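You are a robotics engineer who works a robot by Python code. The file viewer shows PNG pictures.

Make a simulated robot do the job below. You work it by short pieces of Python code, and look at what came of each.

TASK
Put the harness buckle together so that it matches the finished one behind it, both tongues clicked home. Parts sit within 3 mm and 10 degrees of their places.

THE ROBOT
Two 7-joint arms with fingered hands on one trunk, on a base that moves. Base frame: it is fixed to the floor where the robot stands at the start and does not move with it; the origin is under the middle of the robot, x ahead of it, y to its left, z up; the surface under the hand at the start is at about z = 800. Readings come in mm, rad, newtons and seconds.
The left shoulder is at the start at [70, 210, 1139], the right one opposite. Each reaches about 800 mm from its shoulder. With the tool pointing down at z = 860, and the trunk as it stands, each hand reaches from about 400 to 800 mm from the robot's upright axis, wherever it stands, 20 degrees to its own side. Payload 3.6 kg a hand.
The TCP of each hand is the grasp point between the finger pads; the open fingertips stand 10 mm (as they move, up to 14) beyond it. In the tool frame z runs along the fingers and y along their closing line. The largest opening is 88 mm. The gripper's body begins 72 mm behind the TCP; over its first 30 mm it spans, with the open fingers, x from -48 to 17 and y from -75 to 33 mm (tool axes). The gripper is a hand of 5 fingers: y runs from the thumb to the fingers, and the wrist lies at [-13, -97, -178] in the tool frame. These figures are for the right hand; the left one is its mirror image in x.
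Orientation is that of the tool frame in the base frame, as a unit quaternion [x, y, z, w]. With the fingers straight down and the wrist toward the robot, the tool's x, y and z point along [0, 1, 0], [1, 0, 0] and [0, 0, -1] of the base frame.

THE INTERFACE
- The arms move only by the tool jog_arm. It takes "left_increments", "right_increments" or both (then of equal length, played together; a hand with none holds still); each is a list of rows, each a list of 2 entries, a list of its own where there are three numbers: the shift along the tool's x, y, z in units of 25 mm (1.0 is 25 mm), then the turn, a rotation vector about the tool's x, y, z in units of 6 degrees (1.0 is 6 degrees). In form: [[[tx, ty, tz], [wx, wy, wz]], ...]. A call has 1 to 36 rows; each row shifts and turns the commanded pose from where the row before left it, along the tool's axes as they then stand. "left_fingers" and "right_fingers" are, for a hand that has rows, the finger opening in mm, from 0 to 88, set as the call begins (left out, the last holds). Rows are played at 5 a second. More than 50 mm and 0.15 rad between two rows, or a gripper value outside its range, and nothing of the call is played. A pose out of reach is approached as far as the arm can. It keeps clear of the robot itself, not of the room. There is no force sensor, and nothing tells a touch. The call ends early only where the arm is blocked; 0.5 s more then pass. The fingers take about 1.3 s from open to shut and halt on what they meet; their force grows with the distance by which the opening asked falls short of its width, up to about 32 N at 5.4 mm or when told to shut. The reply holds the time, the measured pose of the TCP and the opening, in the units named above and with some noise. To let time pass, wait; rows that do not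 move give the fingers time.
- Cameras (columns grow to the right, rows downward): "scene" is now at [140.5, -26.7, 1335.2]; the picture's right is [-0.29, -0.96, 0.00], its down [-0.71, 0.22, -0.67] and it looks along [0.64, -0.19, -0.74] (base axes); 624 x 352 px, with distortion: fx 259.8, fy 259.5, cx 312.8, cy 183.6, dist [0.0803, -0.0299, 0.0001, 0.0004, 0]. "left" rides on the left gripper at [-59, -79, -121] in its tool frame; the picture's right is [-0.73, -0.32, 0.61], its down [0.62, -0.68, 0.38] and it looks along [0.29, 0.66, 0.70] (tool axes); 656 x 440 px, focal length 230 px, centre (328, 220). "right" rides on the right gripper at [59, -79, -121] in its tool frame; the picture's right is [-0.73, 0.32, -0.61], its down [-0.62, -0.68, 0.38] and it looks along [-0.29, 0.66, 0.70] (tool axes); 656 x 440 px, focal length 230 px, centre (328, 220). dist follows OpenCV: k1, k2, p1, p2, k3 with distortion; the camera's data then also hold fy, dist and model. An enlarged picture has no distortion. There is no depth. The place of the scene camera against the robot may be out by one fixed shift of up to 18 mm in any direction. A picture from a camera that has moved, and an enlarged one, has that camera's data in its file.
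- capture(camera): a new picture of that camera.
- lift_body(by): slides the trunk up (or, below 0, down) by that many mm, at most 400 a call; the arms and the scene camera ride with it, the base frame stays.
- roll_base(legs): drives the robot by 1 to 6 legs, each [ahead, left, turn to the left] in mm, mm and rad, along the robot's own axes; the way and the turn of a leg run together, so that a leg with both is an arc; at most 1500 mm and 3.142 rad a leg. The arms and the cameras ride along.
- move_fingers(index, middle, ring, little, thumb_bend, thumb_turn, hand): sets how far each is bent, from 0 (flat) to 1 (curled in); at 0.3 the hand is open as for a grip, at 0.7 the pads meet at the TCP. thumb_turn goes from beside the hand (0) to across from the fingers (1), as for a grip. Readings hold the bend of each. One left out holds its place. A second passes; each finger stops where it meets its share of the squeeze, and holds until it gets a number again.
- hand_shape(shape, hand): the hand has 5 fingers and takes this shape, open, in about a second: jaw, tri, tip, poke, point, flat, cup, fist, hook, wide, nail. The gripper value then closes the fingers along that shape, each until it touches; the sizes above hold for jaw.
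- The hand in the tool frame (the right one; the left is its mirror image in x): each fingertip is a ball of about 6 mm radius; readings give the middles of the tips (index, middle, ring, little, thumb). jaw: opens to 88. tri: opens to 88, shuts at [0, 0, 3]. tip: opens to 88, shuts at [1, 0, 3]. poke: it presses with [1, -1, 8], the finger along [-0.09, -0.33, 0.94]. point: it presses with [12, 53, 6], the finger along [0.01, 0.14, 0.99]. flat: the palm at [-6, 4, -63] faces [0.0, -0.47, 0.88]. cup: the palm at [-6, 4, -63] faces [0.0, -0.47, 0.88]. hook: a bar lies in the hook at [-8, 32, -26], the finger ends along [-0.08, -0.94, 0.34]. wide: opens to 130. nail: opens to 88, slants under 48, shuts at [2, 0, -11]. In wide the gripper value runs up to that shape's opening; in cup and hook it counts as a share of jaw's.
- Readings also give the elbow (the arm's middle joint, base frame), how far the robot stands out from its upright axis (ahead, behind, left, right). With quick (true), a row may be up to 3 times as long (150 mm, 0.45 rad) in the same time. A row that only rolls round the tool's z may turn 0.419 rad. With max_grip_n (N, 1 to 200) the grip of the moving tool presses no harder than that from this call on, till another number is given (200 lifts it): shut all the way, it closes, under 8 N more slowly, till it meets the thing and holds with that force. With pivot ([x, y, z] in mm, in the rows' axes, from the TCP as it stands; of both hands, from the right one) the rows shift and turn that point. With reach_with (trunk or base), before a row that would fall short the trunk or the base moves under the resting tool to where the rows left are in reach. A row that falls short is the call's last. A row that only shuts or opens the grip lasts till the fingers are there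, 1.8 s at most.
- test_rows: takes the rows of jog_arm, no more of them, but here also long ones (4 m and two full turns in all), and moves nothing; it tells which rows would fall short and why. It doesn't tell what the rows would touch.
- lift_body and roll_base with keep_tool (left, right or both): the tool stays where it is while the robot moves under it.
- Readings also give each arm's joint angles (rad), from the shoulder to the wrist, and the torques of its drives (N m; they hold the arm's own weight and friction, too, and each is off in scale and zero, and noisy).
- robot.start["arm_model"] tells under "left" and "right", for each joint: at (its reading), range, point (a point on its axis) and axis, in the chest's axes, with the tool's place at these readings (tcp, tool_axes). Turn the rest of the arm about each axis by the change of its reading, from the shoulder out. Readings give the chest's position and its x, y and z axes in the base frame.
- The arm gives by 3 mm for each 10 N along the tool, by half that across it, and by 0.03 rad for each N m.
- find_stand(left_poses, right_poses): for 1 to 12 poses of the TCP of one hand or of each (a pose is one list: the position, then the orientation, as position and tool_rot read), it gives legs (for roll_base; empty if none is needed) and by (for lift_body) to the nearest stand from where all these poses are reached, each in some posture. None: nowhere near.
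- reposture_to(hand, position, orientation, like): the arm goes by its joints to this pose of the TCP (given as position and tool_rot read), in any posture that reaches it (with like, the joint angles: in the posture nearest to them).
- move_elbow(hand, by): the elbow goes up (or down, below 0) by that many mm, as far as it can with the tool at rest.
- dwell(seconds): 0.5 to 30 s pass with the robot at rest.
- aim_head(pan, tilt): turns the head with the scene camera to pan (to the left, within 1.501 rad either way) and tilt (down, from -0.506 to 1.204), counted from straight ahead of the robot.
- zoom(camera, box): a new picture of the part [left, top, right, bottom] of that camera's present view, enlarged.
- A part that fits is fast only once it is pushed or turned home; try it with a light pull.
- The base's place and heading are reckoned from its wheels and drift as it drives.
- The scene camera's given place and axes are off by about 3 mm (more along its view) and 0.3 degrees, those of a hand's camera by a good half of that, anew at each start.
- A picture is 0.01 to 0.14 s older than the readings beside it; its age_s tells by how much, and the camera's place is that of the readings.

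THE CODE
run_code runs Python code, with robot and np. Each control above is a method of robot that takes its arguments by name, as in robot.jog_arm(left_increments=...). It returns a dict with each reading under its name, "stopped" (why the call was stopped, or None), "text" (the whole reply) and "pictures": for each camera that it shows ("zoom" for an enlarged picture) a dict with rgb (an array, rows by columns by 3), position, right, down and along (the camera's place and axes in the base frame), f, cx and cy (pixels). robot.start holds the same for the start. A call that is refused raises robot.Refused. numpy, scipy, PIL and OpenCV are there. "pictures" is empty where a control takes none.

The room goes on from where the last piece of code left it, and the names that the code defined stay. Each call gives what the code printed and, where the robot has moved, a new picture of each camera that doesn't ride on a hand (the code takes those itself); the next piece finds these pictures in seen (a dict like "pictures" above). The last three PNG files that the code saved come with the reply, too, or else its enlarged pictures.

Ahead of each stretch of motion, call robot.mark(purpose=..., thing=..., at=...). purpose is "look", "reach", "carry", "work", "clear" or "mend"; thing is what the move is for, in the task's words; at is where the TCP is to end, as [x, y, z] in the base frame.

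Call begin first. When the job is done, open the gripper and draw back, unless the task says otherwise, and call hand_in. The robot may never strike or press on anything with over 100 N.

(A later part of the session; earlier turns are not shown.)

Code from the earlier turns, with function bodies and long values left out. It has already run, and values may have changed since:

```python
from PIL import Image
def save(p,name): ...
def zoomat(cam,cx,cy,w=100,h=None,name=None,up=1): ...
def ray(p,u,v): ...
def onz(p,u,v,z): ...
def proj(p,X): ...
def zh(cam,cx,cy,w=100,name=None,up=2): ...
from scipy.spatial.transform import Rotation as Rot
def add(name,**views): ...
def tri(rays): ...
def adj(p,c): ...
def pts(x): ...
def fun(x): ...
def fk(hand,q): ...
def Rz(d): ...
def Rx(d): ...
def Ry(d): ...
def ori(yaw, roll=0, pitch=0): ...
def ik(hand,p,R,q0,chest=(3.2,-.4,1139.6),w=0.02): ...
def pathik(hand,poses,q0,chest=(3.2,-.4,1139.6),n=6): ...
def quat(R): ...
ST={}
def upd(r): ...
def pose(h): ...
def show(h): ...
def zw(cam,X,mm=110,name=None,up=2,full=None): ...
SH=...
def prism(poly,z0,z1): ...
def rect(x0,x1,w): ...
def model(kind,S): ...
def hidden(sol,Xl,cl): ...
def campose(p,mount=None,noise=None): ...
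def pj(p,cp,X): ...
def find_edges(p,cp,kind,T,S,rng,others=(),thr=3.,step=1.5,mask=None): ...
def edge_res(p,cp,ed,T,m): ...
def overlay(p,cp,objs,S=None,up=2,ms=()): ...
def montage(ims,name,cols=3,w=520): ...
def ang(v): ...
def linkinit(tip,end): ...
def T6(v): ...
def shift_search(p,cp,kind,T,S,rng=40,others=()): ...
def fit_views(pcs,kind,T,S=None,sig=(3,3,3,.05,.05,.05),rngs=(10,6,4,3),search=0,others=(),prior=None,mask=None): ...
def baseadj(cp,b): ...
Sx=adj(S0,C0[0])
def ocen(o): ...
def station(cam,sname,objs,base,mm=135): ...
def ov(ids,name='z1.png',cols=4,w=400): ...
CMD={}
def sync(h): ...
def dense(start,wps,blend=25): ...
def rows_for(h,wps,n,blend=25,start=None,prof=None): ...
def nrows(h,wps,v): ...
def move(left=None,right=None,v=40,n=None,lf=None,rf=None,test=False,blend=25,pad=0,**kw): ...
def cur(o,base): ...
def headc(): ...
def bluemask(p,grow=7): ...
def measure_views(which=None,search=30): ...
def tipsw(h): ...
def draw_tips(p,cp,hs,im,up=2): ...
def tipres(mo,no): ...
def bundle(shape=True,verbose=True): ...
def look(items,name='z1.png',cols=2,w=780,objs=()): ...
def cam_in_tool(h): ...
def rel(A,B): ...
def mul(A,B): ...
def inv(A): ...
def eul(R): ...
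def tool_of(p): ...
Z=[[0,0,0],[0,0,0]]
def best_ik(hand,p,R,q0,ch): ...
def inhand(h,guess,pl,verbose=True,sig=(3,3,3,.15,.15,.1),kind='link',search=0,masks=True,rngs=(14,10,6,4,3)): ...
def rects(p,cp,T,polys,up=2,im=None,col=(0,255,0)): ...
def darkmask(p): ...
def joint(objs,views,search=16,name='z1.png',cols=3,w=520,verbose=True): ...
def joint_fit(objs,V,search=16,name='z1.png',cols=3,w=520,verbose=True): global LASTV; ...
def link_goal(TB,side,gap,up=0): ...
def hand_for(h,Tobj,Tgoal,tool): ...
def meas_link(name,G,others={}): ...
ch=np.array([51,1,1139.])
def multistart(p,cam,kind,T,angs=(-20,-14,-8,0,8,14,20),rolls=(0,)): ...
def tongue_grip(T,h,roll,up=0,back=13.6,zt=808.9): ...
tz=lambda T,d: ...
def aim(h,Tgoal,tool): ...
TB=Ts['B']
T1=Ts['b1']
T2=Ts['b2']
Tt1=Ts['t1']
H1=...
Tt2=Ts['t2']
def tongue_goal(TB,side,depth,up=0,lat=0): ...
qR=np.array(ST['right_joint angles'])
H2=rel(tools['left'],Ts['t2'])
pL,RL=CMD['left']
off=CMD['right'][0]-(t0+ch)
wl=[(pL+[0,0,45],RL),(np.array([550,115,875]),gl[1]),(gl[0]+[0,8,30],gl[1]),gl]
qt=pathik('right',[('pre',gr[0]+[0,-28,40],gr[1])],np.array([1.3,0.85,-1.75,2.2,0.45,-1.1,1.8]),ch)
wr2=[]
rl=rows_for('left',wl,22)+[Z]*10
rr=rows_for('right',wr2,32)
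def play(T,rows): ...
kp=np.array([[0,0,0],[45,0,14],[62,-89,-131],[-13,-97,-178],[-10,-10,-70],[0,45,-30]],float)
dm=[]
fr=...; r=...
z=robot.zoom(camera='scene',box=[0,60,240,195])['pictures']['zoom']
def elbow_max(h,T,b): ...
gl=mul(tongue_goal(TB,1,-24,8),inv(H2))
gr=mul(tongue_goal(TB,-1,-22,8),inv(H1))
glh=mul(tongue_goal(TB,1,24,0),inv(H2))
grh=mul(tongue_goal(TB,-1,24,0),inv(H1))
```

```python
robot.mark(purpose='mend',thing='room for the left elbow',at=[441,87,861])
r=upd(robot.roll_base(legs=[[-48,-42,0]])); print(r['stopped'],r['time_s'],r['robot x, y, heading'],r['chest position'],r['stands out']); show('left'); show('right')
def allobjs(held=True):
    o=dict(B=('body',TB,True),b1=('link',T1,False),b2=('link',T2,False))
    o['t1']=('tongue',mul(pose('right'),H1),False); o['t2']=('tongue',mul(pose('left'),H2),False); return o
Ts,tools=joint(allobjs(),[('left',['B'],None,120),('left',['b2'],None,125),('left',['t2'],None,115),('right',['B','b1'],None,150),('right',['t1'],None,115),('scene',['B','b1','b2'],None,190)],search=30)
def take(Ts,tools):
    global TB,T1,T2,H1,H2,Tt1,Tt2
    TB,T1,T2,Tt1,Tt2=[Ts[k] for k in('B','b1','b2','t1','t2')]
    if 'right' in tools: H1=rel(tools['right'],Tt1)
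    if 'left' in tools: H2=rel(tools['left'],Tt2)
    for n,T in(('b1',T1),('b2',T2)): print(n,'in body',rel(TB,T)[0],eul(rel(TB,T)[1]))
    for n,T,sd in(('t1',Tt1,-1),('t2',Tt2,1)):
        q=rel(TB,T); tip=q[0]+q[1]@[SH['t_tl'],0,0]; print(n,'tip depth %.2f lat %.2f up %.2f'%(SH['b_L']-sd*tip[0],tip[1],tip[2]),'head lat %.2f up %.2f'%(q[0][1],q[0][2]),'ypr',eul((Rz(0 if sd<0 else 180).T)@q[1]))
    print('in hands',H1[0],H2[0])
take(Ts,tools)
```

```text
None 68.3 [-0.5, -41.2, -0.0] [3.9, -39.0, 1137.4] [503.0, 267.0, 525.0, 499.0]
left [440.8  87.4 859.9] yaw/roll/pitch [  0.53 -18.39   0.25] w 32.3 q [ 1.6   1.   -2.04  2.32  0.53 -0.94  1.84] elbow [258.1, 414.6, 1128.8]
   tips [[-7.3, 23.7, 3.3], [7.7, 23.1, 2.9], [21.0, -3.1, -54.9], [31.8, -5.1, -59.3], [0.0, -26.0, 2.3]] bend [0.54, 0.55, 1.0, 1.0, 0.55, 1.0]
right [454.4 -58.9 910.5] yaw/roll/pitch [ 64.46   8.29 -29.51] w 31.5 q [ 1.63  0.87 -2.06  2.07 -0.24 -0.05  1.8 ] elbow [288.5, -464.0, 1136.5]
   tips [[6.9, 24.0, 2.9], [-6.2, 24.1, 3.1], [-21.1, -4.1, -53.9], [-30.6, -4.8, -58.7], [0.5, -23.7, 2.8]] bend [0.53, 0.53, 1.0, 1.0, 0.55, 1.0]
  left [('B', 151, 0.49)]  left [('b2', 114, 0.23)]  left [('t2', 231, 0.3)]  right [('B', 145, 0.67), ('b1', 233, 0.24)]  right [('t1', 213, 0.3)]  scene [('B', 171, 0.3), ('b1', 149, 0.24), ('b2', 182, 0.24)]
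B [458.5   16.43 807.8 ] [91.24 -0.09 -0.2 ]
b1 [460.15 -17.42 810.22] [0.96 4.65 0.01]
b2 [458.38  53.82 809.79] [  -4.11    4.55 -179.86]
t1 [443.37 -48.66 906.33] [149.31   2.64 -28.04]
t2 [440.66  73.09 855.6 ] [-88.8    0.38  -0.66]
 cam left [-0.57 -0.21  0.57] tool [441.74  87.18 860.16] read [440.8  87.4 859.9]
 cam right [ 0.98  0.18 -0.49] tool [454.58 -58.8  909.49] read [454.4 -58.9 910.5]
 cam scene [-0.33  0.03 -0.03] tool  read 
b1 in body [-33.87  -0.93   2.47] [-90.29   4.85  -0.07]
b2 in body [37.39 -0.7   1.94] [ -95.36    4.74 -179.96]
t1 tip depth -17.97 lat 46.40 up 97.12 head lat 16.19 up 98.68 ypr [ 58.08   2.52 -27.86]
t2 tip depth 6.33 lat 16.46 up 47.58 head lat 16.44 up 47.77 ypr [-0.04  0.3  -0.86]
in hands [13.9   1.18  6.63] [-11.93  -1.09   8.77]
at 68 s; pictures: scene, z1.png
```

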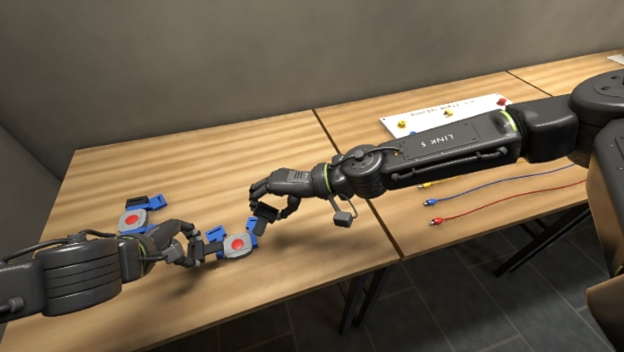

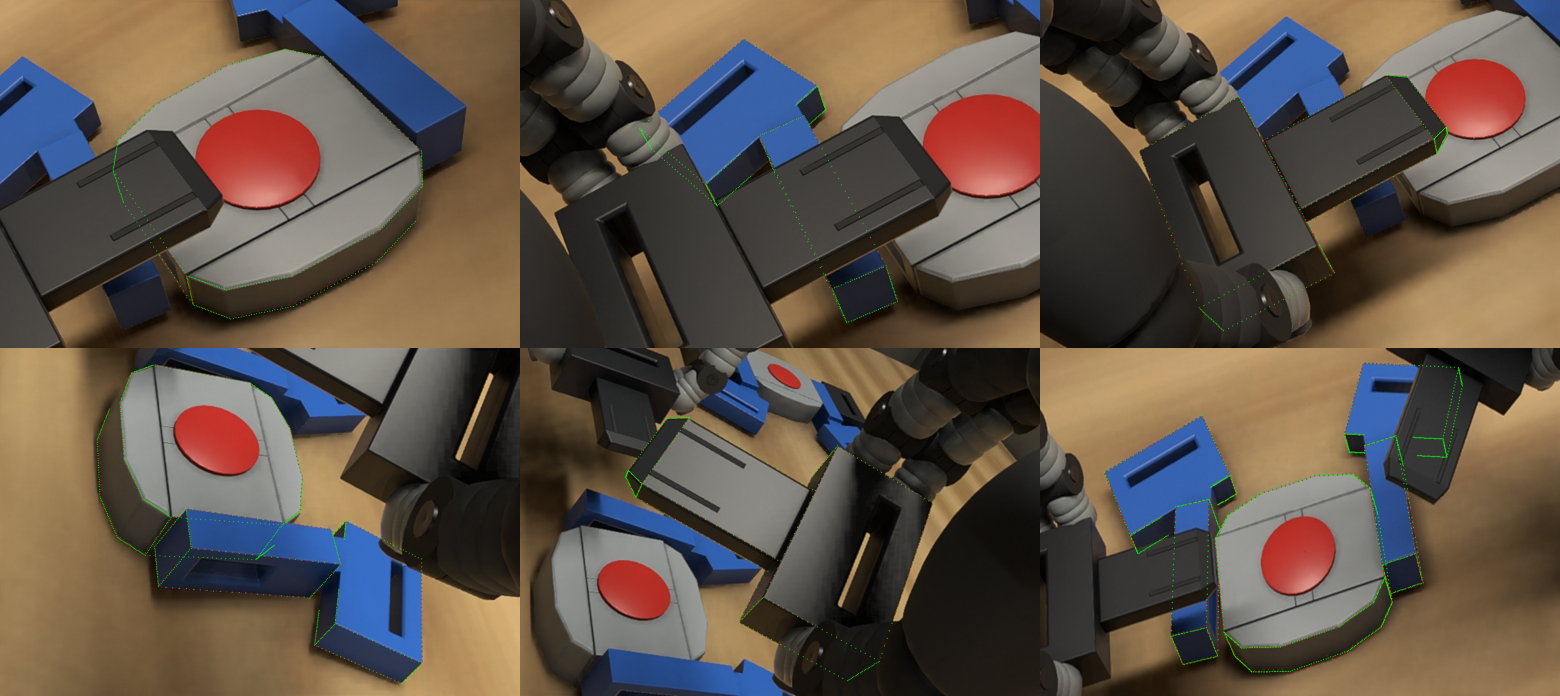

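```python
sync('left');sync('right'); ch=np.array([3.,-40,1139.])
def taim(h,side,depth,up,lat=0): return hand_for(h,Tt1 if h=='right' else Tt2,tongue_goal(TB,side,depth,up,lat),tools[h])
wl=[taim('left',1,-27,30),taim('left',1,-25,4)]
hov=taim('right',-1,-30,35)
qR=np.array(ST['right_joint angles']); qt=pathik('right',[('pre',*hov)],np.array([1.45,0.9,-1.9,2.2,0.55,-1.0,1.7]),ch)
t0,Q0,_,_=fk('right',qR); off=CMD['right'][0]-(t0+ch); wr=[]
for s in np.linspace(0,1,5)[1:]:
    t,Q,_,_=fk('right',qR+(qt-qR)*s); wr.append((t+ch+off*(1-s),Q)); print(wr[-1][0])
wr.append(taim('right',-1,-21,4))
r=move(wl,wr,test=True,n=18,blend=12)
if 'every row is in reach' in r['text']:
    robot.mark(purpose='carry',thing='both black tongues',at=wr[-1][0].tolist())
    r=move(wl,wr,n=18,blend=12); print(r['stands out'])
    VW=[('left',['B','b2'],None,150),('left',['t2'],None,115),('right',['B','b1'],None,150),('right',['t1'],None,115),('scene',['B','b1','b2'],None,190),('scene',['B','t1','t2'],None,260)]
    Ts,tools=joint(allobjs(),VW,search=24); take(Ts,tools)
```

```text
right pre [ 1.54  0.65 -1.98  2.16  0.56 -1.14  1.92] err 0.0 0.0 worst 0.0 [ 330. -414. 1121.]
[475.85 -49.97 909.13]
[486.39 -54.12 894.57]
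[481.39 -68.83 871.42]
[459.26 -91.88 847.31]
18 rows: every row is in reach
left fingertips at the last pose, as now bent (base frame): [[480.0, 110.0, 816.0], [480.0, 124.0, 812.0], [453.0, 155.0, 862.0], [451.0, 166.0, 862.0], [431.0, 117.0, 814.0]]
right fingertips at the last pose, as now bent (base frame): [[483.0, -76.0, 816.0], [484.0, -90.0, 813.0], [455.0, -116.0, 866.0], [454.0, -126.0, 868.0], [436.0, -83.0, 813.0]]
18 rows; stopped: None t 73.4
left [456.1 117.3 815.4] yaw/roll/pitch [  0.31 -18.73  -0.61] w 32.4 q [ 1.49  1.04 -2.05  2.19  0.41 -0.79  1.81] elbow [245.7, 422.8, 1107.6]
   tips [[-7.3, 23.7, 3.3], [7.7, 23.1, 2.9], [21.0, -3.1, -54.9], [31.8, -5.1, -59.3], [0.0, -26.0, 2.3]] bend [0.55, 0.55, 1.0, 1.0, 0.55, 1.0]
   off [-0.47 -1.95 -0.64] [ 0.04 -0.15  0.01]
right [459.7 -84.8 816.8] yaw/roll/pitch [ 0.43 11.85 -1.02] w 31.4 q [ 1.65  0.53 -2.2   2.12  0.5  -1.05  2.13] elbow [352.2, -385.4, 1140.0]
   tips [[6.9, 24.0, 2.9], [-6.2, 24.1, 3.1], [-21.1, -4.1, -53.9], [-30.6, -4.8, -58.7], [0.5, -23.7, 2.8]] bend [0.54, 0.54, 1.0, 1.0, 0.55, 1.0]
   off [ 0.65 -2.    0.47] [-0.26 -0.02 -0.2 ]
[514.0, 267.0, 535.0, 417.0]
  left [('B', 171, 0.39), ('b2', 205, 0.21)]  left [('t2', 203, 0.47)]  right [('B', 136, 0.61), ('b1', 215, 0.03)]  right [('t1', 214, 0.38)]  scene [('B', 182, 0.29), ('b1', 242, 0.24), ('b2', 230, 0.24)]  scene [('B', 183, 0.26), ('t1', 158, 0.3), ('t2', 229, 0.26)]
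B [458.53  16.99 807.8 ] [91.27  0.09 -0.14]
b1 [460.27 -16.96 810.16] [ 1.08  4.76 -0.06]
b2 [458.17  54.23 810.26] [  -4.09    4.83 -179.84]
t1 [460.25 -69.29 812.49] [90.92  0.85 -0.29]
t2 [456.31 103.59 812.17] [-89.53  -0.86  -0.18]
 cam left [-0.39 -0.4   1.26] tool [457.8  117.52 816.23] read [456.1 117.3 815.4]
 cam right [ 0.57 -0.02 -1.34] tool [459.12 -84.1  816.18] read [459.7 -84.8 816.8]
 cam scene [-0.19  0.38 -0.02] tool  read 
b1 in body [-33.98  -0.99   2.3 ] [-90.18   4.89   0.03]
b2 in body [37.23 -0.47  2.51] [ -95.35    4.97 -179.77]
t1 tip depth -22.86 lat -0.03 up 4.08 head lat 0.18 up 4.56 ypr [-0.35  0.76 -0.16]
t2 tip depth -23.19 lat 0.79 up 4.99 head lat 0.29 up 4.50 ypr [-0.8  -0.78 -0.32]
in hands [13.73  1.13  6.66] [-11.91  -1.55   8.28]
at 73 s; pictures: scene, z1.png
```

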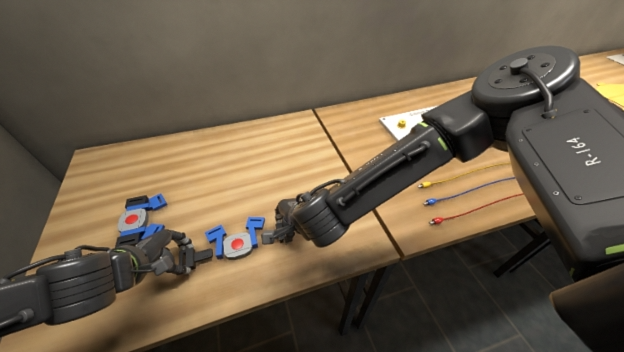

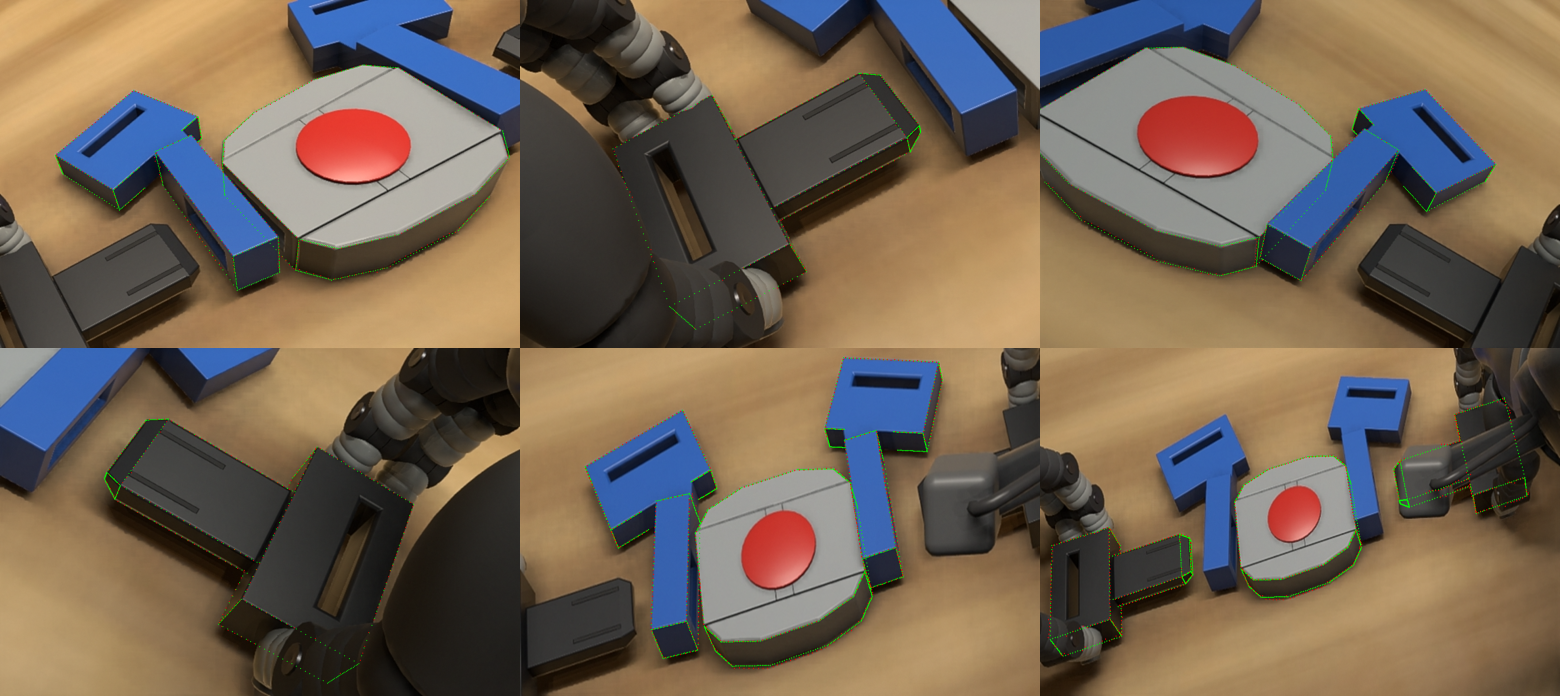

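```python
sync('left');sync('right')
wr=[taim('right',-1,*a) for a in((-16,2.4,-.6),(-8,2.1,-.5),(-2.5,0.9,0))]
wl=[taim('left',1,*a) for a in((-19,2.5,-.9),(-11,2.2,-.8),(-3,1.0,-.1))]
robot.mark(purpose='work',thing='tongues through the links',at=wr[-1][0].tolist())
r=move(wl,wr,n=10,blend=3)
VW=[('left',['B','b2'],None,150),('left',['t2'],None,115),('right',['B','b1'],None,150),('right',['t1'],None,115),('scene',['B','b1','b2'],None,190),('scene',['B','t2'],None,200)]
Ts,tools=joint(allobjs(),VW,search=16); take(Ts,tools)
```

```text
10 rows; stopped: None t 76.0
left [457.8  97.2 812.6] yaw/roll/pitch [  1.03 -18.16  -0.74] w 32.3 q [ 1.48  0.97 -2.06  2.19  0.38 -0.86  1.89] elbow [261.1, 409.6, 1106.4]
   tips [[-7.3, 23.7, 3.3], [7.7, 23.1, 2.9], [21.0, -3.1, -54.9], [31.8, -5.1, -59.3], [0.9, -26.9, 2.6]] bend [0.55, 0.55, 1.0, 1.0, 0.56, 1.0]
   off [0.91 0.12 0.32] [-0.3   0.04 -0.04]
right [459.  -62.6 813.2] yaw/roll/pitch [ 0.99 13.07 -0.85] w 31.4 q [ 1.61  0.48 -2.16  2.08  0.5  -1.06  2.14] elbow [357.9, -367.6, 1130.4]
   tips [[8.8, 22.9, 3.3], [-6.2, 24.1, 3.1], [-21.1, -4.1, -53.9], [-30.6, -4.8, -58.7], [-0.8, -24.6, 1.7]] bend [0.54, 0.54, 1.0, 1.0, 0.58, 1.0]
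   off [-0.57  1.9   0.39] [ 0.37 -0.12  0.25]
  left [('B', 145, 0.35), ('b2', 127, 0.35)]  left [('t2', 161, 0.45)]  right [('B', 156, 0.52), ('b1', 197, 0.27)]  right [('t1', 174, 0.35)]  scene [('B', 169, 0.27), ('b1', 163, 0.25), ('b2', 157, 0.63)]  scene [('B', 171, 0.27), ('t2', 167, 0.27)]
B [457.53  19.99 807.8 ] [88.5   0.06 -0.16]
b1 [456.64 -13.93 808.05] [-1.54  0.47 -0.28]
b2 [454.8   53.18 809.02] [ -2.     5.02 172.67]
t1 [458.09 -47.45 809.  ] [92.76  0.46  0.07]
t2 [457.29  84.97 807.31] [-89.84  -0.02   1.34]
 cam left [-0.39 -0.14  0.05] tool [457.63  98.29 813.37] read [457.8  97.2 812.6]
 cam right [ 0.7  -0.56  0.18] tool [458.2  -62.33 812.07] read [459.  -62.6 813.2]
 cam scene [-0.16  0.59 -0.2 ] tool  read 
b1 in body [-33.93   0.     0.22] [-90.04   0.63  -0.21]
b2 in body [33.11  3.6   1.26] [-90.5    5.18 172.73]
t1 tip depth -4.06 lat 0.33 up 0.87 head lat -2.32 up 1.12 ypr [4.26 0.39 0.23]
t2 tip depth -1.53 lat 0.91 up -0.45 head lat 1.94 up -0.42 ypr [1.66 0.05 1.18]
in hands [13.82  0.    6.31] [-10.8   -0.6    9.87]
at 76 s; pictures: scene, z1.png
```

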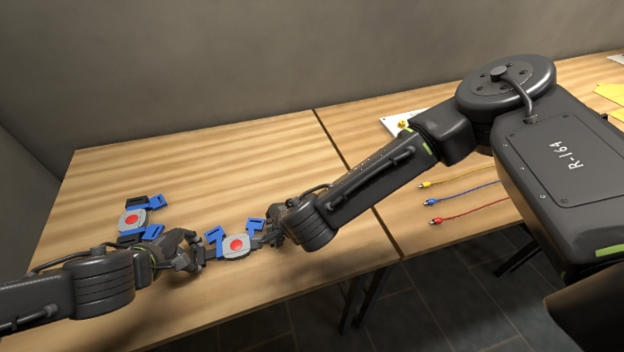

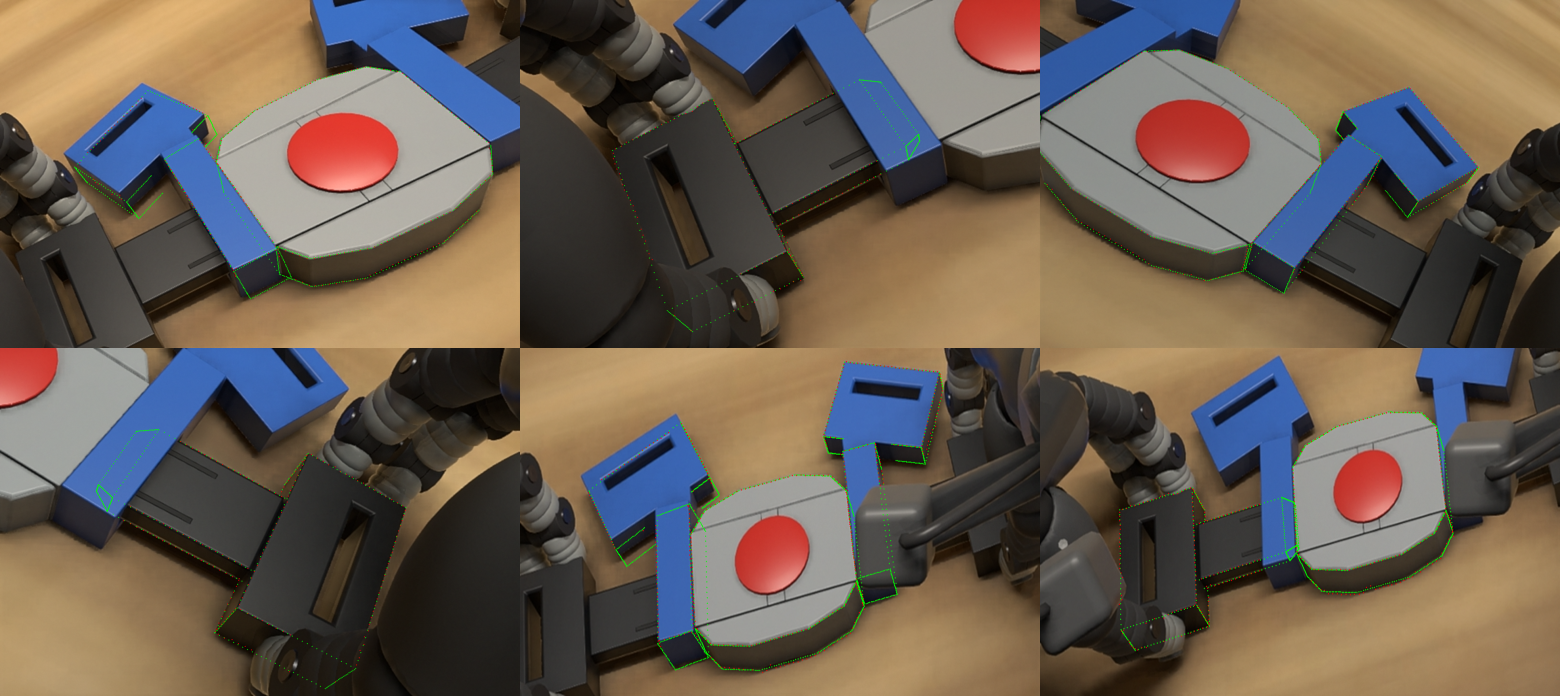

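```python
o=dict(B=('body',TB,True),b1=('link',T1,False),b2=('link',link_goal(TB,1,0.1),False),t1=('tongue',Tt1,False),t2=('tongue',Tt2,False))
Ts,tools=joint_fit(o,LASTV,search=10,cols=2,w=780); take(Ts,tools)
print(ST['left_joint torques'],ST['right_joint torques'])
```

```text
left [('B', 155, 0.29), ('b2', 186, 0.25)]  left [('t2', 157, 0.52)]  right [('B', 150, 0.65), ('b1', 195, 0.23)]  right [('t1', 174, 0.32)]  scene [('B', 179, 0.24), ('b1', 163, 0.25), ('b2', 189, 0.25)]  scene [('B', 181, 0.26), ('t2', 168, 0.27)]
B [457.    20.03 807.83] [88.6   0.08  0.01]
b1 [456.91 -13.73 807.03] [-1.56  0.47 -0.23]
b2 [455.75  54.09 808.45] [  -1.54    1.56 -179.86]
t1 [458.48 -47.25 807.77] [92.75  0.45 -0.05]
t2 [456.81  85.01 807.29] [-89.73   0.17   1.2 ]
 cam left [-0.73  0.09 -0.12] tool [457.29  98.28 813.16] read [457.8  97.2 812.6]
 cam right [ 0.93 -0.34 -1.05] tool [458.54 -62.11 810.9 ] read [459.  -62.6 813.2]
 cam scene [-0.16  0.24 -0.29] tool  read 
b1 in body [-33.75  -0.74  -0.85] [-90.16   0.46  -0.15]
b2 in body [34.02  2.08  0.67] [ -90.15    1.55 -179.78]
t1 tip depth -3.87 lat -0.55 up -0.38 head lat -3.12 up -0.15 ypr [ 4.14  0.37 -0.07]
t2 tip depth -1.53 lat 0.74 up -0.61 head lat 1.77 up -0.45 ypr [1.66 0.25 1.21]
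in hands [13.79  0.05  6.36] [-10.79  -0.72   9.68]
[11.86, 0.69, 3.93, 1.08, -0.33, 0.15, -0.03] [10.32, -0.67, 4.9, 0.01, -0.41, -0.02, 0.05]
at 76 s; pictures: z1.png
```

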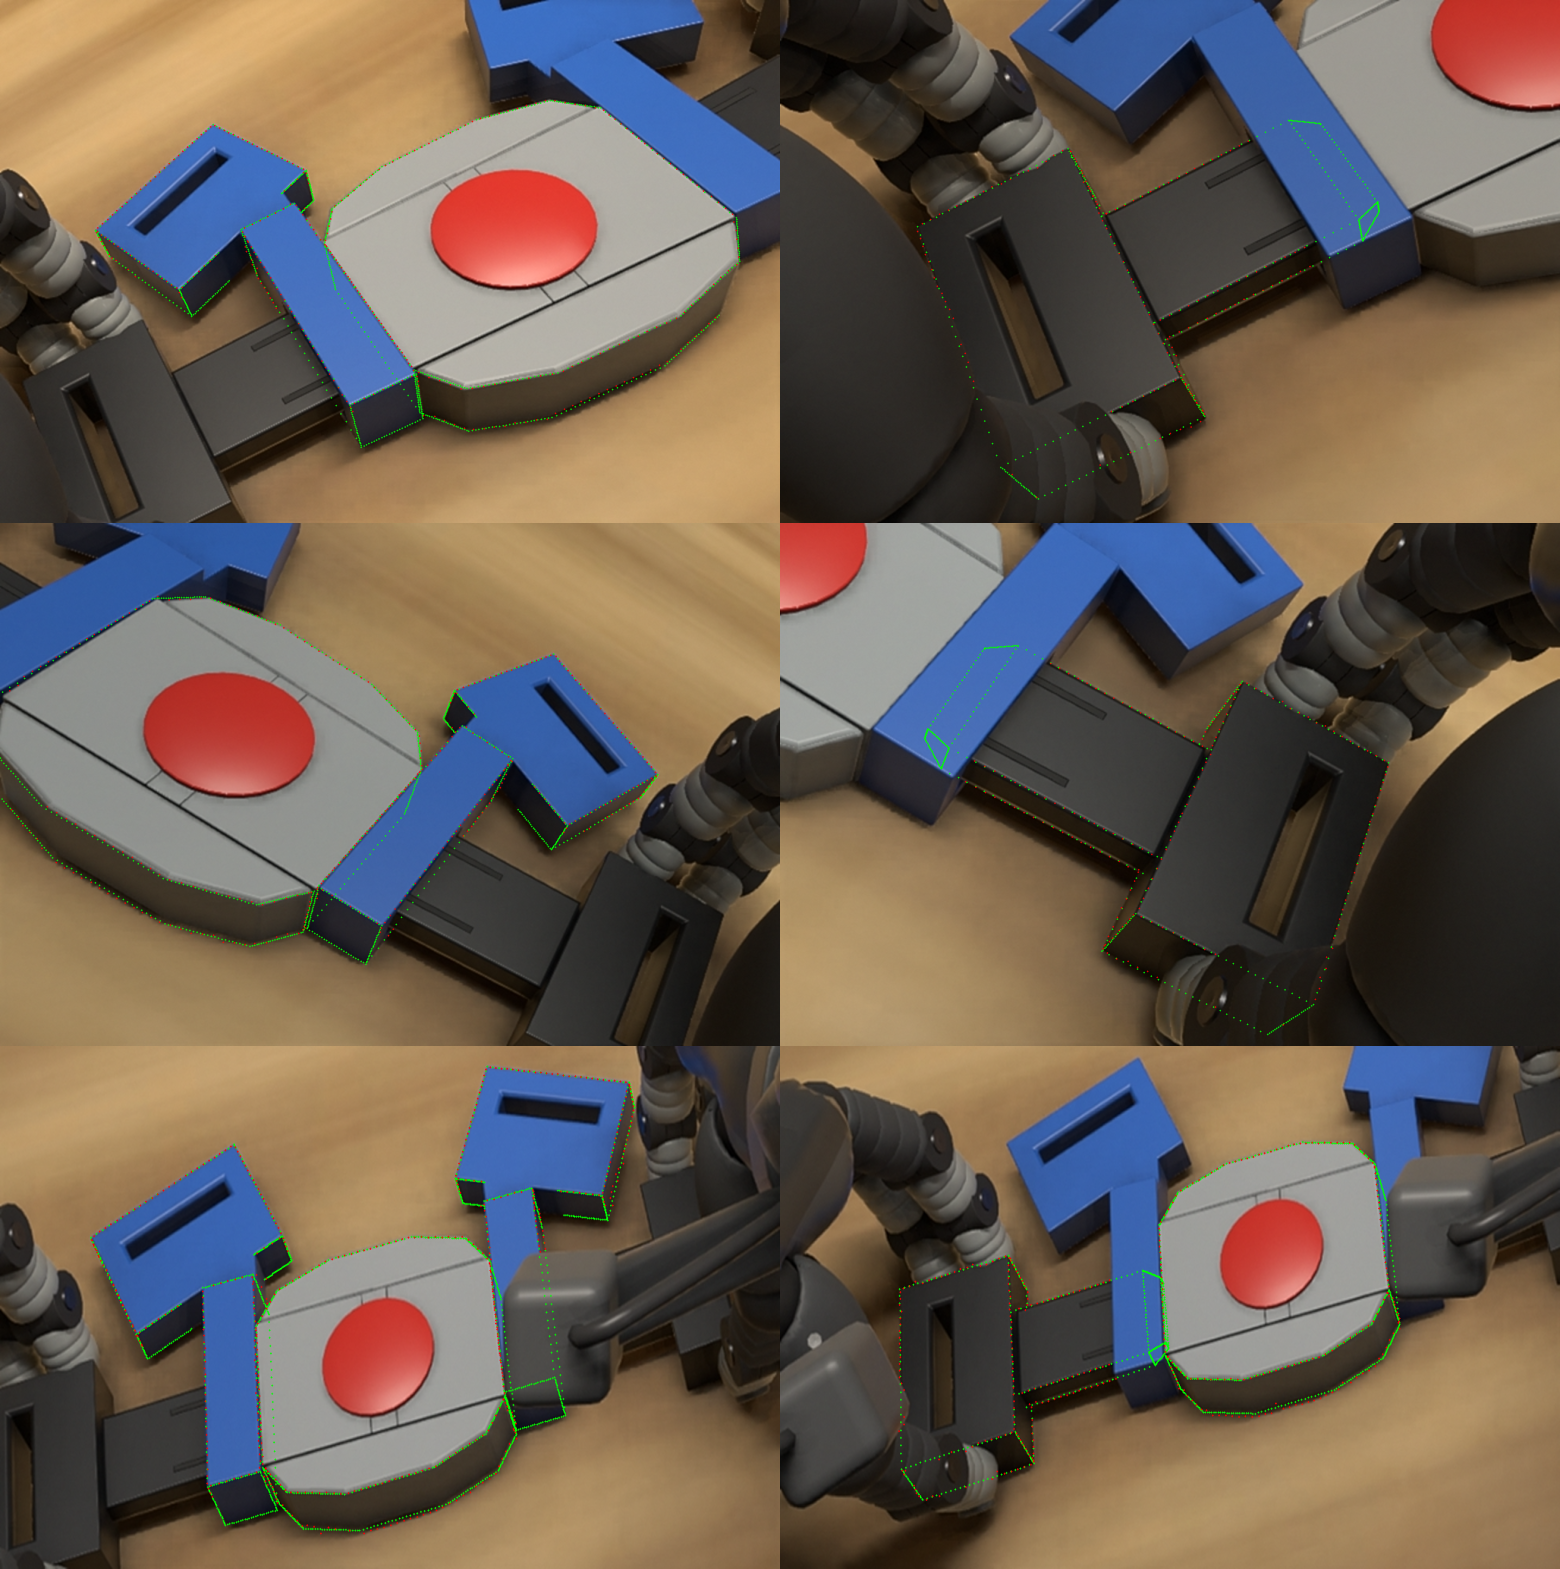

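```python
def clear_head(h,depth,yopen=None):
    H=H1 if h=='right' else H2; tip=np.array(ST[h+'_fingertips'][0],float)
    if yopen: tip[1]=yopen
    q=H[1].T@(tip-H[0]); sd=-1 if h=='right' else 1
    X=mul(tongue_goal(TB,sd,depth),(q,np.eye(3)))[0]; L=link_goal(TB,sd,0); x=L[1].T@(X-L[0])
    u=Rz(-SH['l_a'])@(x-[SH['l_hx'],SH['l_hy'],0]); d=np.hypot(max(-u[0],u[0]-SH['l_hl'],0),max(abs(u[1])-SH['l_hw'],0))
    return round(float(d-6),1)
for h in('right','left'): print(h,[(d,clear_head(h,d),clear_head(h,d,30)) for d in(4,5,6,7,8,9)])
sync('left');sync('right')
wr=[taim('right',-1,*a) for a in((-2,0.3,-.2),(5.8,0.3,0))]
wl=[taim('left',1,*a) for a in((-0.5,0.3,.3),(5.8,0.3,0))]
robot.mark(purpose='work',thing='tongues into the body',at=wr[-1][0].tolist())
r=move(wl,wr,n=8,blend=2)
def allobjs2():
    o=allobjs(); o['b1']=('link',link_goal(TB,-1,0.1),False); o['b2']=('link',link_goal(TB,1,0.1),False); return o
Ts,tools=joint(allobjs2(),VW,search=16); take(Ts,tools)
print(ST['left_joint torques'],ST['right_joint torques'])
```

```text
right [(4, 4.2, 1.7), (5, 3.2, 0.8), (6, 2.3, -0.1), (7, 1.4, -1.0), (8, 0.5, -2.0), (9, -0.4, -2.9)]
left [(4, 2.7, 0.4), (5, 1.8, -0.6), (6, 0.8, -1.5), (7, -0.1, -2.4), (8, -1.0, -3.3), (9, -2.0, -4.3)]
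8 rows; stopped: None t 78.0
left [460.6  91.6 813.9] yaw/roll/pitch [ -0.2 -17.9   0.3] w 32.5 q [ 1.51  0.94 -2.05  2.18  0.45 -0.85  1.84] elbow [269.8, 406.2, 1106.5]
   tips [[-7.3, 23.7, 3.3], [7.7, 23.1, 2.9], [21.0, -3.1, -54.9], [31.8, -5.1, -59.3], [-1.5, -26.0, 2.7]] bend [0.54, 0.55, 1.0, 1.0, 0.55, 1.0]
   off [0.66 1.75 0.51] [ 0.41 -0.21  0.11]
right [454.5 -53.3 814.1] yaw/roll/pitch [-3.34 13.35 -0.75] w 31.3 q [ 1.61  0.43 -2.15  2.09  0.53 -1.15  2.22] elbow [358.9, -353.7, 1131.2]
   tips [[6.9, 22.3, 3.2], [-6.2, 24.1, 3.1], [-21.1, -4.1, -53.9], [-30.6, -4.8, -58.7], [0.5, -24.4, 1.9]] bend [0.54, 0.54, 1.0, 1.0, 0.55, 1.0]
   off [-0.5  -0.34  0.66] [-0.16  0.02 -0.17]
  left [('B', 171, 0.49), ('b2', 172, 0.24)]  left [('t2', 168, 0.5)]  right [('B', 171, 0.6), ('b1', 168, 0.24)]  right [('t1', 147, 0.46)]  scene [('B', 172, 0.45), ('b1', 145, 0.25), ('b2', 206, 0.25)]  scene [('B', 172, 0.43), ('t2', 167, 0.31)]
B [458.73  16.79 807.82] [87.75 -0.06  0.08]
b1 [456.84 -17.77 807.85] [-0.82  1.54 -0.17]
b2 [458.97  52.2  808.73] [   0.88    2.75 -179.4 ]
t1 [455.51 -36.53 809.12] [85.98  0.96  0.23]
t2 [460.    77.08 808.3 ] [-89.22   1.05  -0.24]
 cam left [-0.93  0.26  0.03] tool [460.71  91.18 814.01] read [460.6  91.6 813.9]
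 cam right [ 1.37 -0.61 -0.95] tool [453.92 -51.57 812.42] read [454.5 -53.3 814.1]
 cam scene [-0.5   0.48  0.03] tool  read 
b1 in body [-34.61   0.52   0.07] [-88.56   1.46  -0.23]
b2 in body [35.39  1.16  0.87] [ -86.87    2.67 -179.46]
t1 tip depth 10.02 lat 0.02 up 0.72 head lat 1.12 up 1.36 ypr [-1.77  1.02  0.15]
t2 tip depth 3.09 lat -0.79 up -0.19 head lat 1.10 up 0.42 ypr [ 3.03  0.98 -0.17]
in hands [13.96  0.64  6.66] [-11.71  -0.54   9.72]
[11.71, -0.19, 4.09, 1.55, -0.47, 0.2, 0.02] [10.74, -0.51, 5.01, 0.15, -0.4, -0.09, 0.08]
at 78 s; pictures: scene, z1.png
```

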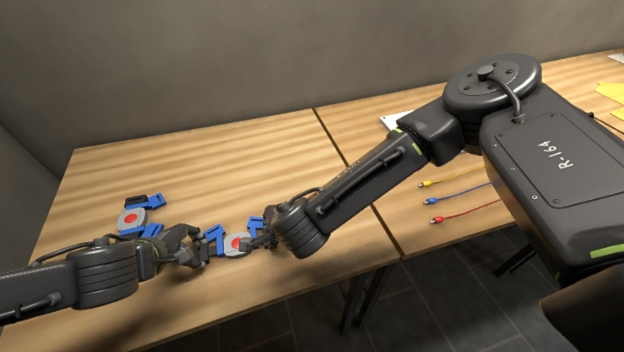

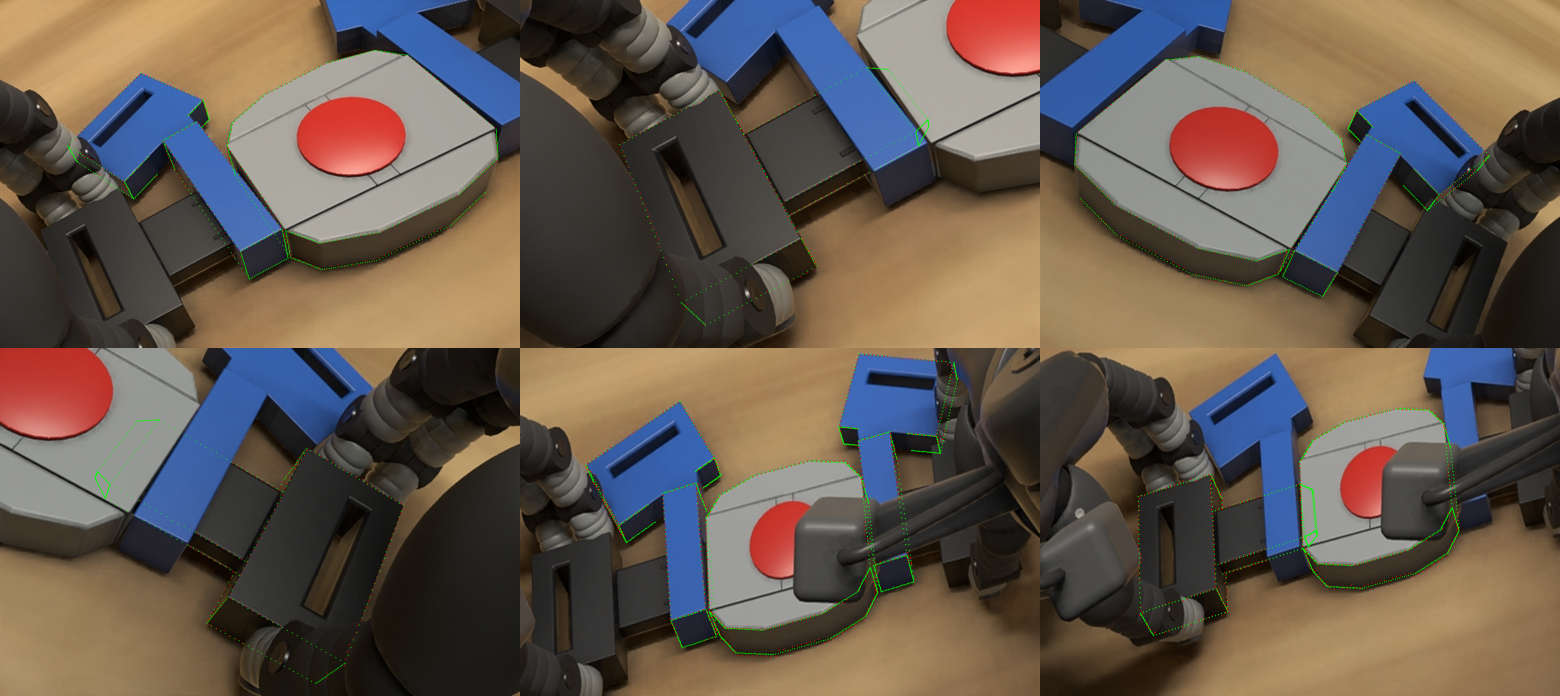

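```python
sync('left');sync('right')
wl=[taim('left',1,4.0,0.3,0),taim('left',1,7.0,0.3,0)]
robot.mark(purpose='work',thing='left tongue into the body',at=wl[-1][0].tolist())
r=move(wl,n=5,blend=1)
Ts,tools=joint(allobjs2(),VW,search=16); take(Ts,tools)
print(ST['left_joint torques'],ST['right_joint torques'])
```

```text
5 rows; stopped: None t 79.9
left [461.5  86.9 813.1] yaw/roll/pitch [ -3.04 -19.23   0.47] w 32.7 q [ 1.51  0.95 -2.06  2.15  0.47 -0.78  1.8 ] elbow [268.1, 406.2, 1109.6]
   tips [[-7.3, 23.7, 3.3], [7.7, 23.1, 2.9], [21.0, -3.1, -54.9], [31.8, -5.1, -59.3], [-0.6, -25.6, 2.4]] bend [0.55, 0.55, 1.0, 1.0, 0.55, 1.0]
   off [-0.78 -0.86 -0.37] [-0.27  0.46  0.13]
  left [('B', 167, 0.5), ('b2', 167, 0.25)]  left [('t2', 156, 0.43)]  right [('B', 177, 0.65), ('b1', 163, 0.26)]  right [('t1', 142, 0.47)]  scene [('B', 180, 0.38), ('b1', 152, 0.29), ('b2', 202, 0.23)]  scene [('B', 181, 0.41), ('t2', 162, 0.45)]
B [457.75  14.28 807.8 ] [89.25 -0.35 -0.39]
b1 [456.79 -19.94 807.44] [0.25 0.84 1.02]
b2 [458.06  48.64 808.73] [ -1.1    2.96 179.8 ]
t1 [455.87 -37.39 808.59] [86.55  0.89 -0.24]
t2 [460.08  73.62 808.27] [-93.19   0.09  -0.75]
 cam left [-1.42  0.52  0.61] tool [462.14  87.22 813.01] read [461.5  86.9 813.1]
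 cam right [ 1.63 -0.87 -0.93] tool [454.16 -51.99 812.28] read [454.6 -53.3 814.1]
 cam scene [-0.15  0.44  0.22] tool  read 
b1 in body [-34.23   0.51  -0.15] [-89.     1.24   0.68]
b2 in body [34.36  0.14  0.72] [-90.37   3.35 179.45]
t1 tip depth 11.71 lat -0.47 up 0.33 head lat 1.20 up 1.11 ypr [-2.69  1.25  0.14]
t2 tip depth 4.05 lat -0.03 up 0.27 head lat -1.55 up 0.09 ypr [-2.44 -0.28 -1.13]
in hands [13.45  0.78  6.94] [-11.38  -1.14   8.99]
[12.27, -0.02, 4.32, 0.89, -0.26, 0.23, -0.02] [10.54, 0.02, 4.65, 0.14, -0.48, 0.1, 0.03]
at 80 s; pictures: scene, z1.png
```

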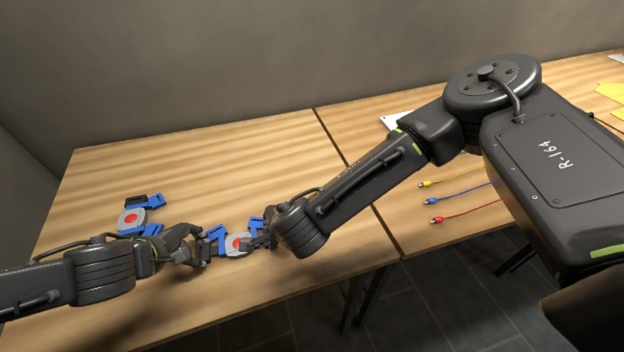

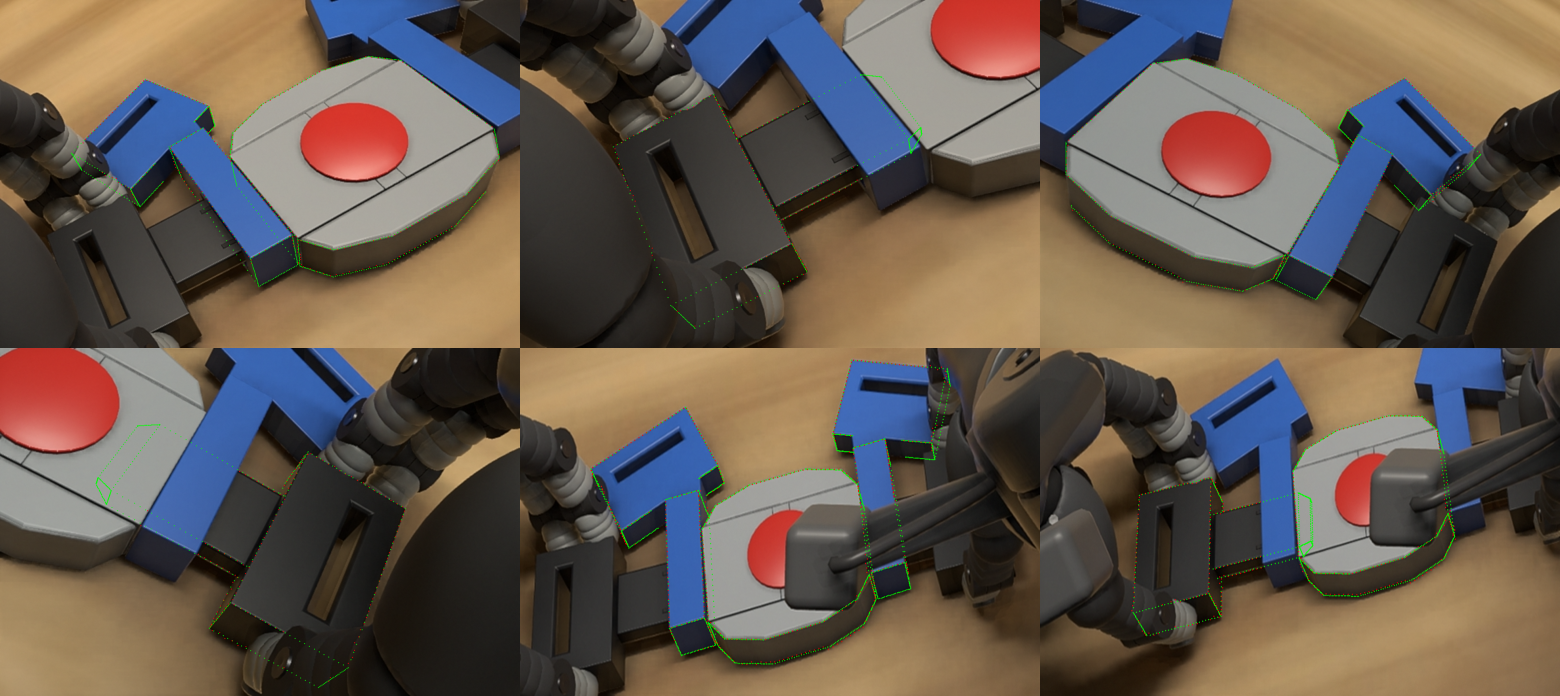

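```python
def head_gap(h,L):
    out=[]
    for tip in np.array(ST[h+'_fingertips'])[:2]:
        X=tools[h][0]+tools[h][1]@tip; x=L[1].T@(X-L[0]); u=Rz(-SH['l_a'])@(x-[SH['l_hx'],SH['l_hy'],0])
        out.append((x.round(1),round(float(np.linalg.norm([max(-u[0],u[0]-SH['l_hl'],0),max(abs(u[1])-SH['l_hw'],0),max(abs(u[2])-SH['l_ht'],0)])-6),1)))
    return out
print('right',head_gap('right',T1)); print('left',head_gap('left',T2))
ps=look([('left',T2[0]+[5,8,0],70),('right',T1[0]+[5,-8,0],70),('scene',T2[0]+[5,12,0],90),('right',T2[0]+[5,12,0],90)])
ims=[np.clip(255*(p['rgb']/255.)**.7,0,255).astype(np.uint8) for p in ps]; montage(ims,'z1.png',2,780)
```

```text
right [(array([ 20.7, -27.7,   4.4]), 1.3), (array([ 20.5, -40.2,   1.6]), 12.5)]
left [(array([ 26.5, -29.6,  -4.8]), 0.4), (array([ 26.7, -43.9,  -0.3]), 13.6)]
at 80 s; pictures: z1.png
```

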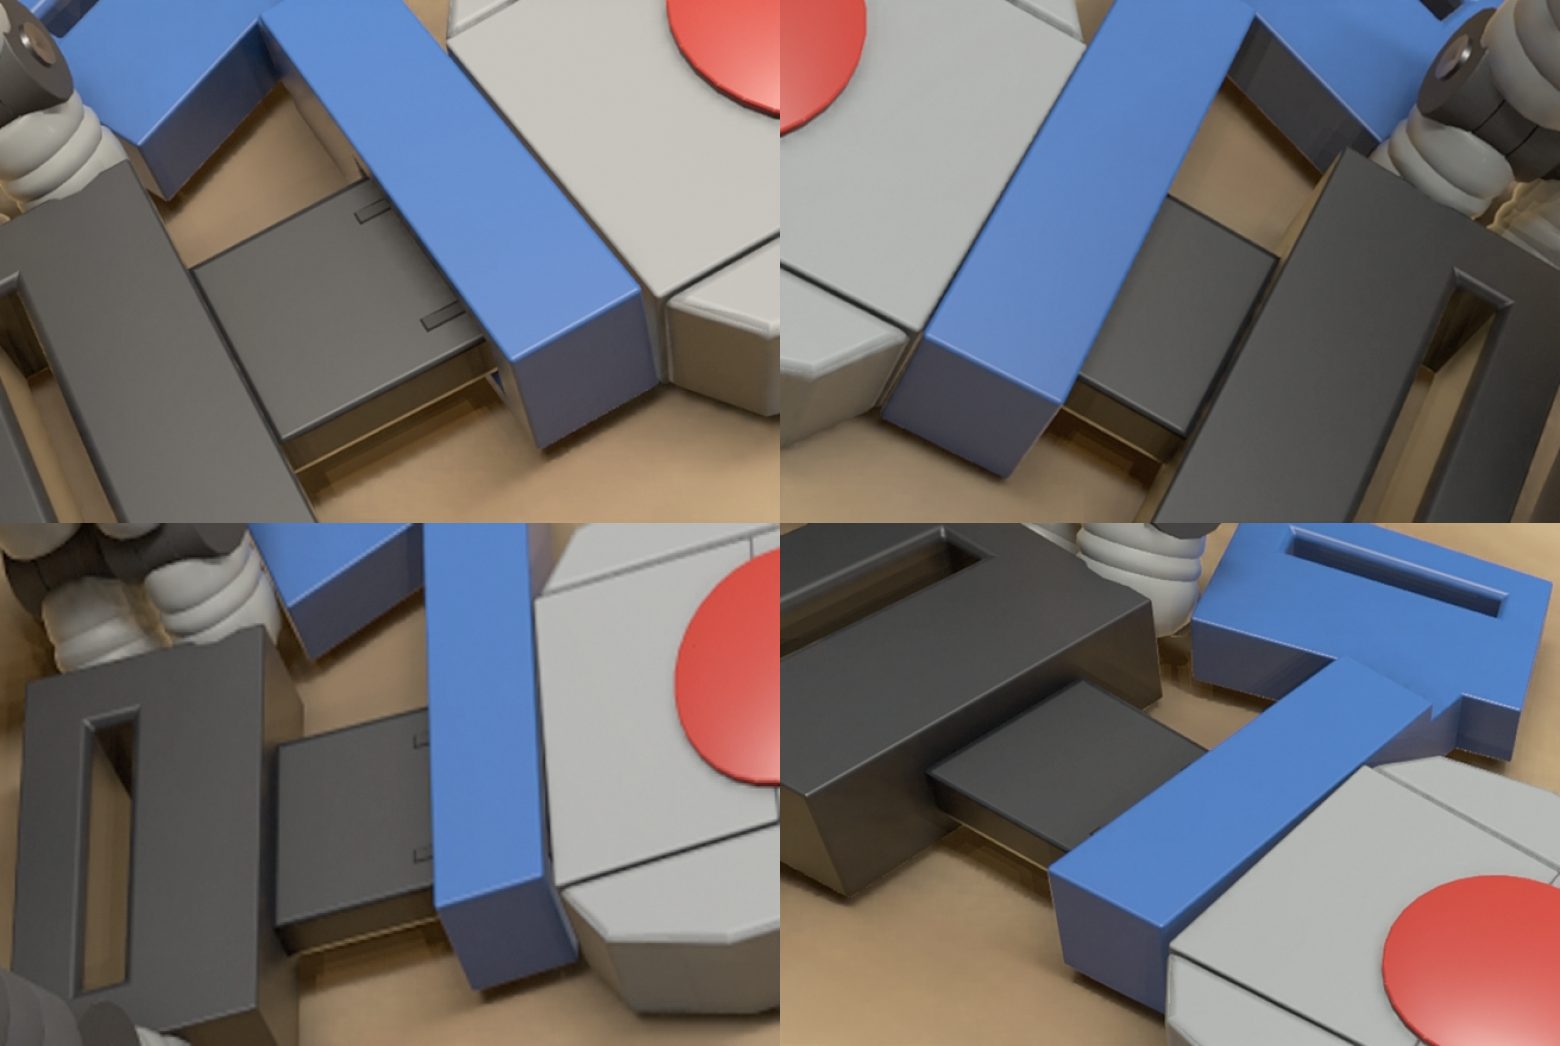

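```python
robot.mark(purpose='reach',thing='backs of the tongues',at=pose('right')[0].tolist())
r=upd(robot.jog_arm(left_increments=[Z],right_increments=[Z],left_fingers=44.5,right_fingers=44.5)); print(r['stopped'],r['time_s']); show('left'); show('right')
def objs_now(): return dict(B=('body',TB,True),b1=('link',T1,False),b2=('link',T2,False),t1=('tongue',Tt1,False),t2=('tongue',Tt2,False))
Ts,tools=joint(objs_now(),VW,search=16); take(Ts,tools)
def tips_in(h,T): return [(T[1].T@(tools[h][0]+tools[h][1]@x-T[0])).round(1) for x in np.array(ST[h+'_fingertips'])[[0,1,4]]]
print(tips_in('right',Tt1),tips_in('left',Tt2)); print('right',head_gap('right',T1)); print('left',head_gap('left',T2))
```

```text
None 81.4
left [461.6  86.6 813.4] yaw/roll/pitch [ -3.04 -19.23   0.47] w 45.5 q [ 1.51  0.95 -2.06  2.15  0.47 -0.78  1.8 ] elbow [268.1, 406.2, 1109.6]
   tips [[-6.7, 28.0, 3.2], [6.8, 28.4, 3.1], [21.2, -5.2, -49.8], [30.0, -7.3, -54.4], [0.1, -30.8, 2.3]] bend [0.5, 0.5, 0.98, 0.98, 0.49, 1.0]
right [454.6 -53.4 814.2] yaw/roll/pitch [-3.34 13.35 -0.75] w 46.6 q [ 1.61  0.43 -2.15  2.09  0.53 -1.15  2.22] elbow [358.9, -353.7, 1131.2]
   tips [[6.9, 29.7, 3.9], [-7.8, 28.9, 4.1], [-21.3, -7.2, -48.6], [-30.6, -7.1, -54.4], [0.4, -30.1, 3.2]] bend [0.48, 0.49, 0.96, 0.98, 0.49, 1.0]
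  left [('B', 171, 0.5), ('b2', 174, 0.24)]  left [('t2', 143, 0.47)]  right [('B', 176, 0.51), ('b1', 197, 0.26)]  right [('t1', 150, 0.41)]  scene [('B', 180, 0.5), ('b1', 168, 0.24), ('b2', 206, 0.25)]  scene [('B', 181, 0.26), ('t2', 155, 0.26)]
B [456.22  15.37 807.81] [90.7  -0.04 -0.12]
b1 [456.2  -19.78 807.43] [ 4.64  0.03 -0.19]
b2 [457.02  51.98 807.95] [  -9.39    0.21 -179.75]
t1 [456.32 -37.06 808.1 ] [90.07 -0.29  0.46]
t2 [459.52  73.28 807.71] [-94.95   0.22  -0.22]
 cam left [-1.7  0.   0.9] tool [461.93  86.61 813.54] read [461.6  86.6 813.4]
 cam right [ 1.35 -0.77 -0.73] tool [453.9  -51.94 812.64] read [454.6 -53.4 814.2]
 cam scene [ 0.41  0.7  -0.68] tool  read 
b1 in body [-35.14   0.44  -0.36] [-86.06   0.15  -0.22]
b2 in body [36.61 -1.25  0.11] [-100.09    0.32 -179.81]
t1 tip depth 11.02 lat 0.15 up 0.48 head lat 0.54 up 0.33 ypr [-0.63 -0.25  0.58]
t2 tip depth 5.40 lat -0.50 up -0.26 head lat -4.01 up -0.15 ypr [-5.66  0.17 -0.33]
in hands [13.57  1.46  7.86] [-10.8   -1.51   9.94]
[array([ -9.1, -27.7,   2.9]), array([-23.3, -26.1,  -0.6]), array([-11.9,  32.4,   0.9])] [array([-6.8, 29.4,  4.8]), array([-19.6,  29.5,   0.4]), array([-12.1, -29.6,   3.8])]
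right [(array([ 25.6, -28.6,   3.3]), -0.3), (array([ 22.8, -42.6,  -0.3]), 13.8)]
left [(array([ 27.8, -30.5,  -4.4]), 0.7), (array([ 26.8, -43.2,  -0. ]), 12.9)]
at 81 s; pictures: scene, z1.png
```

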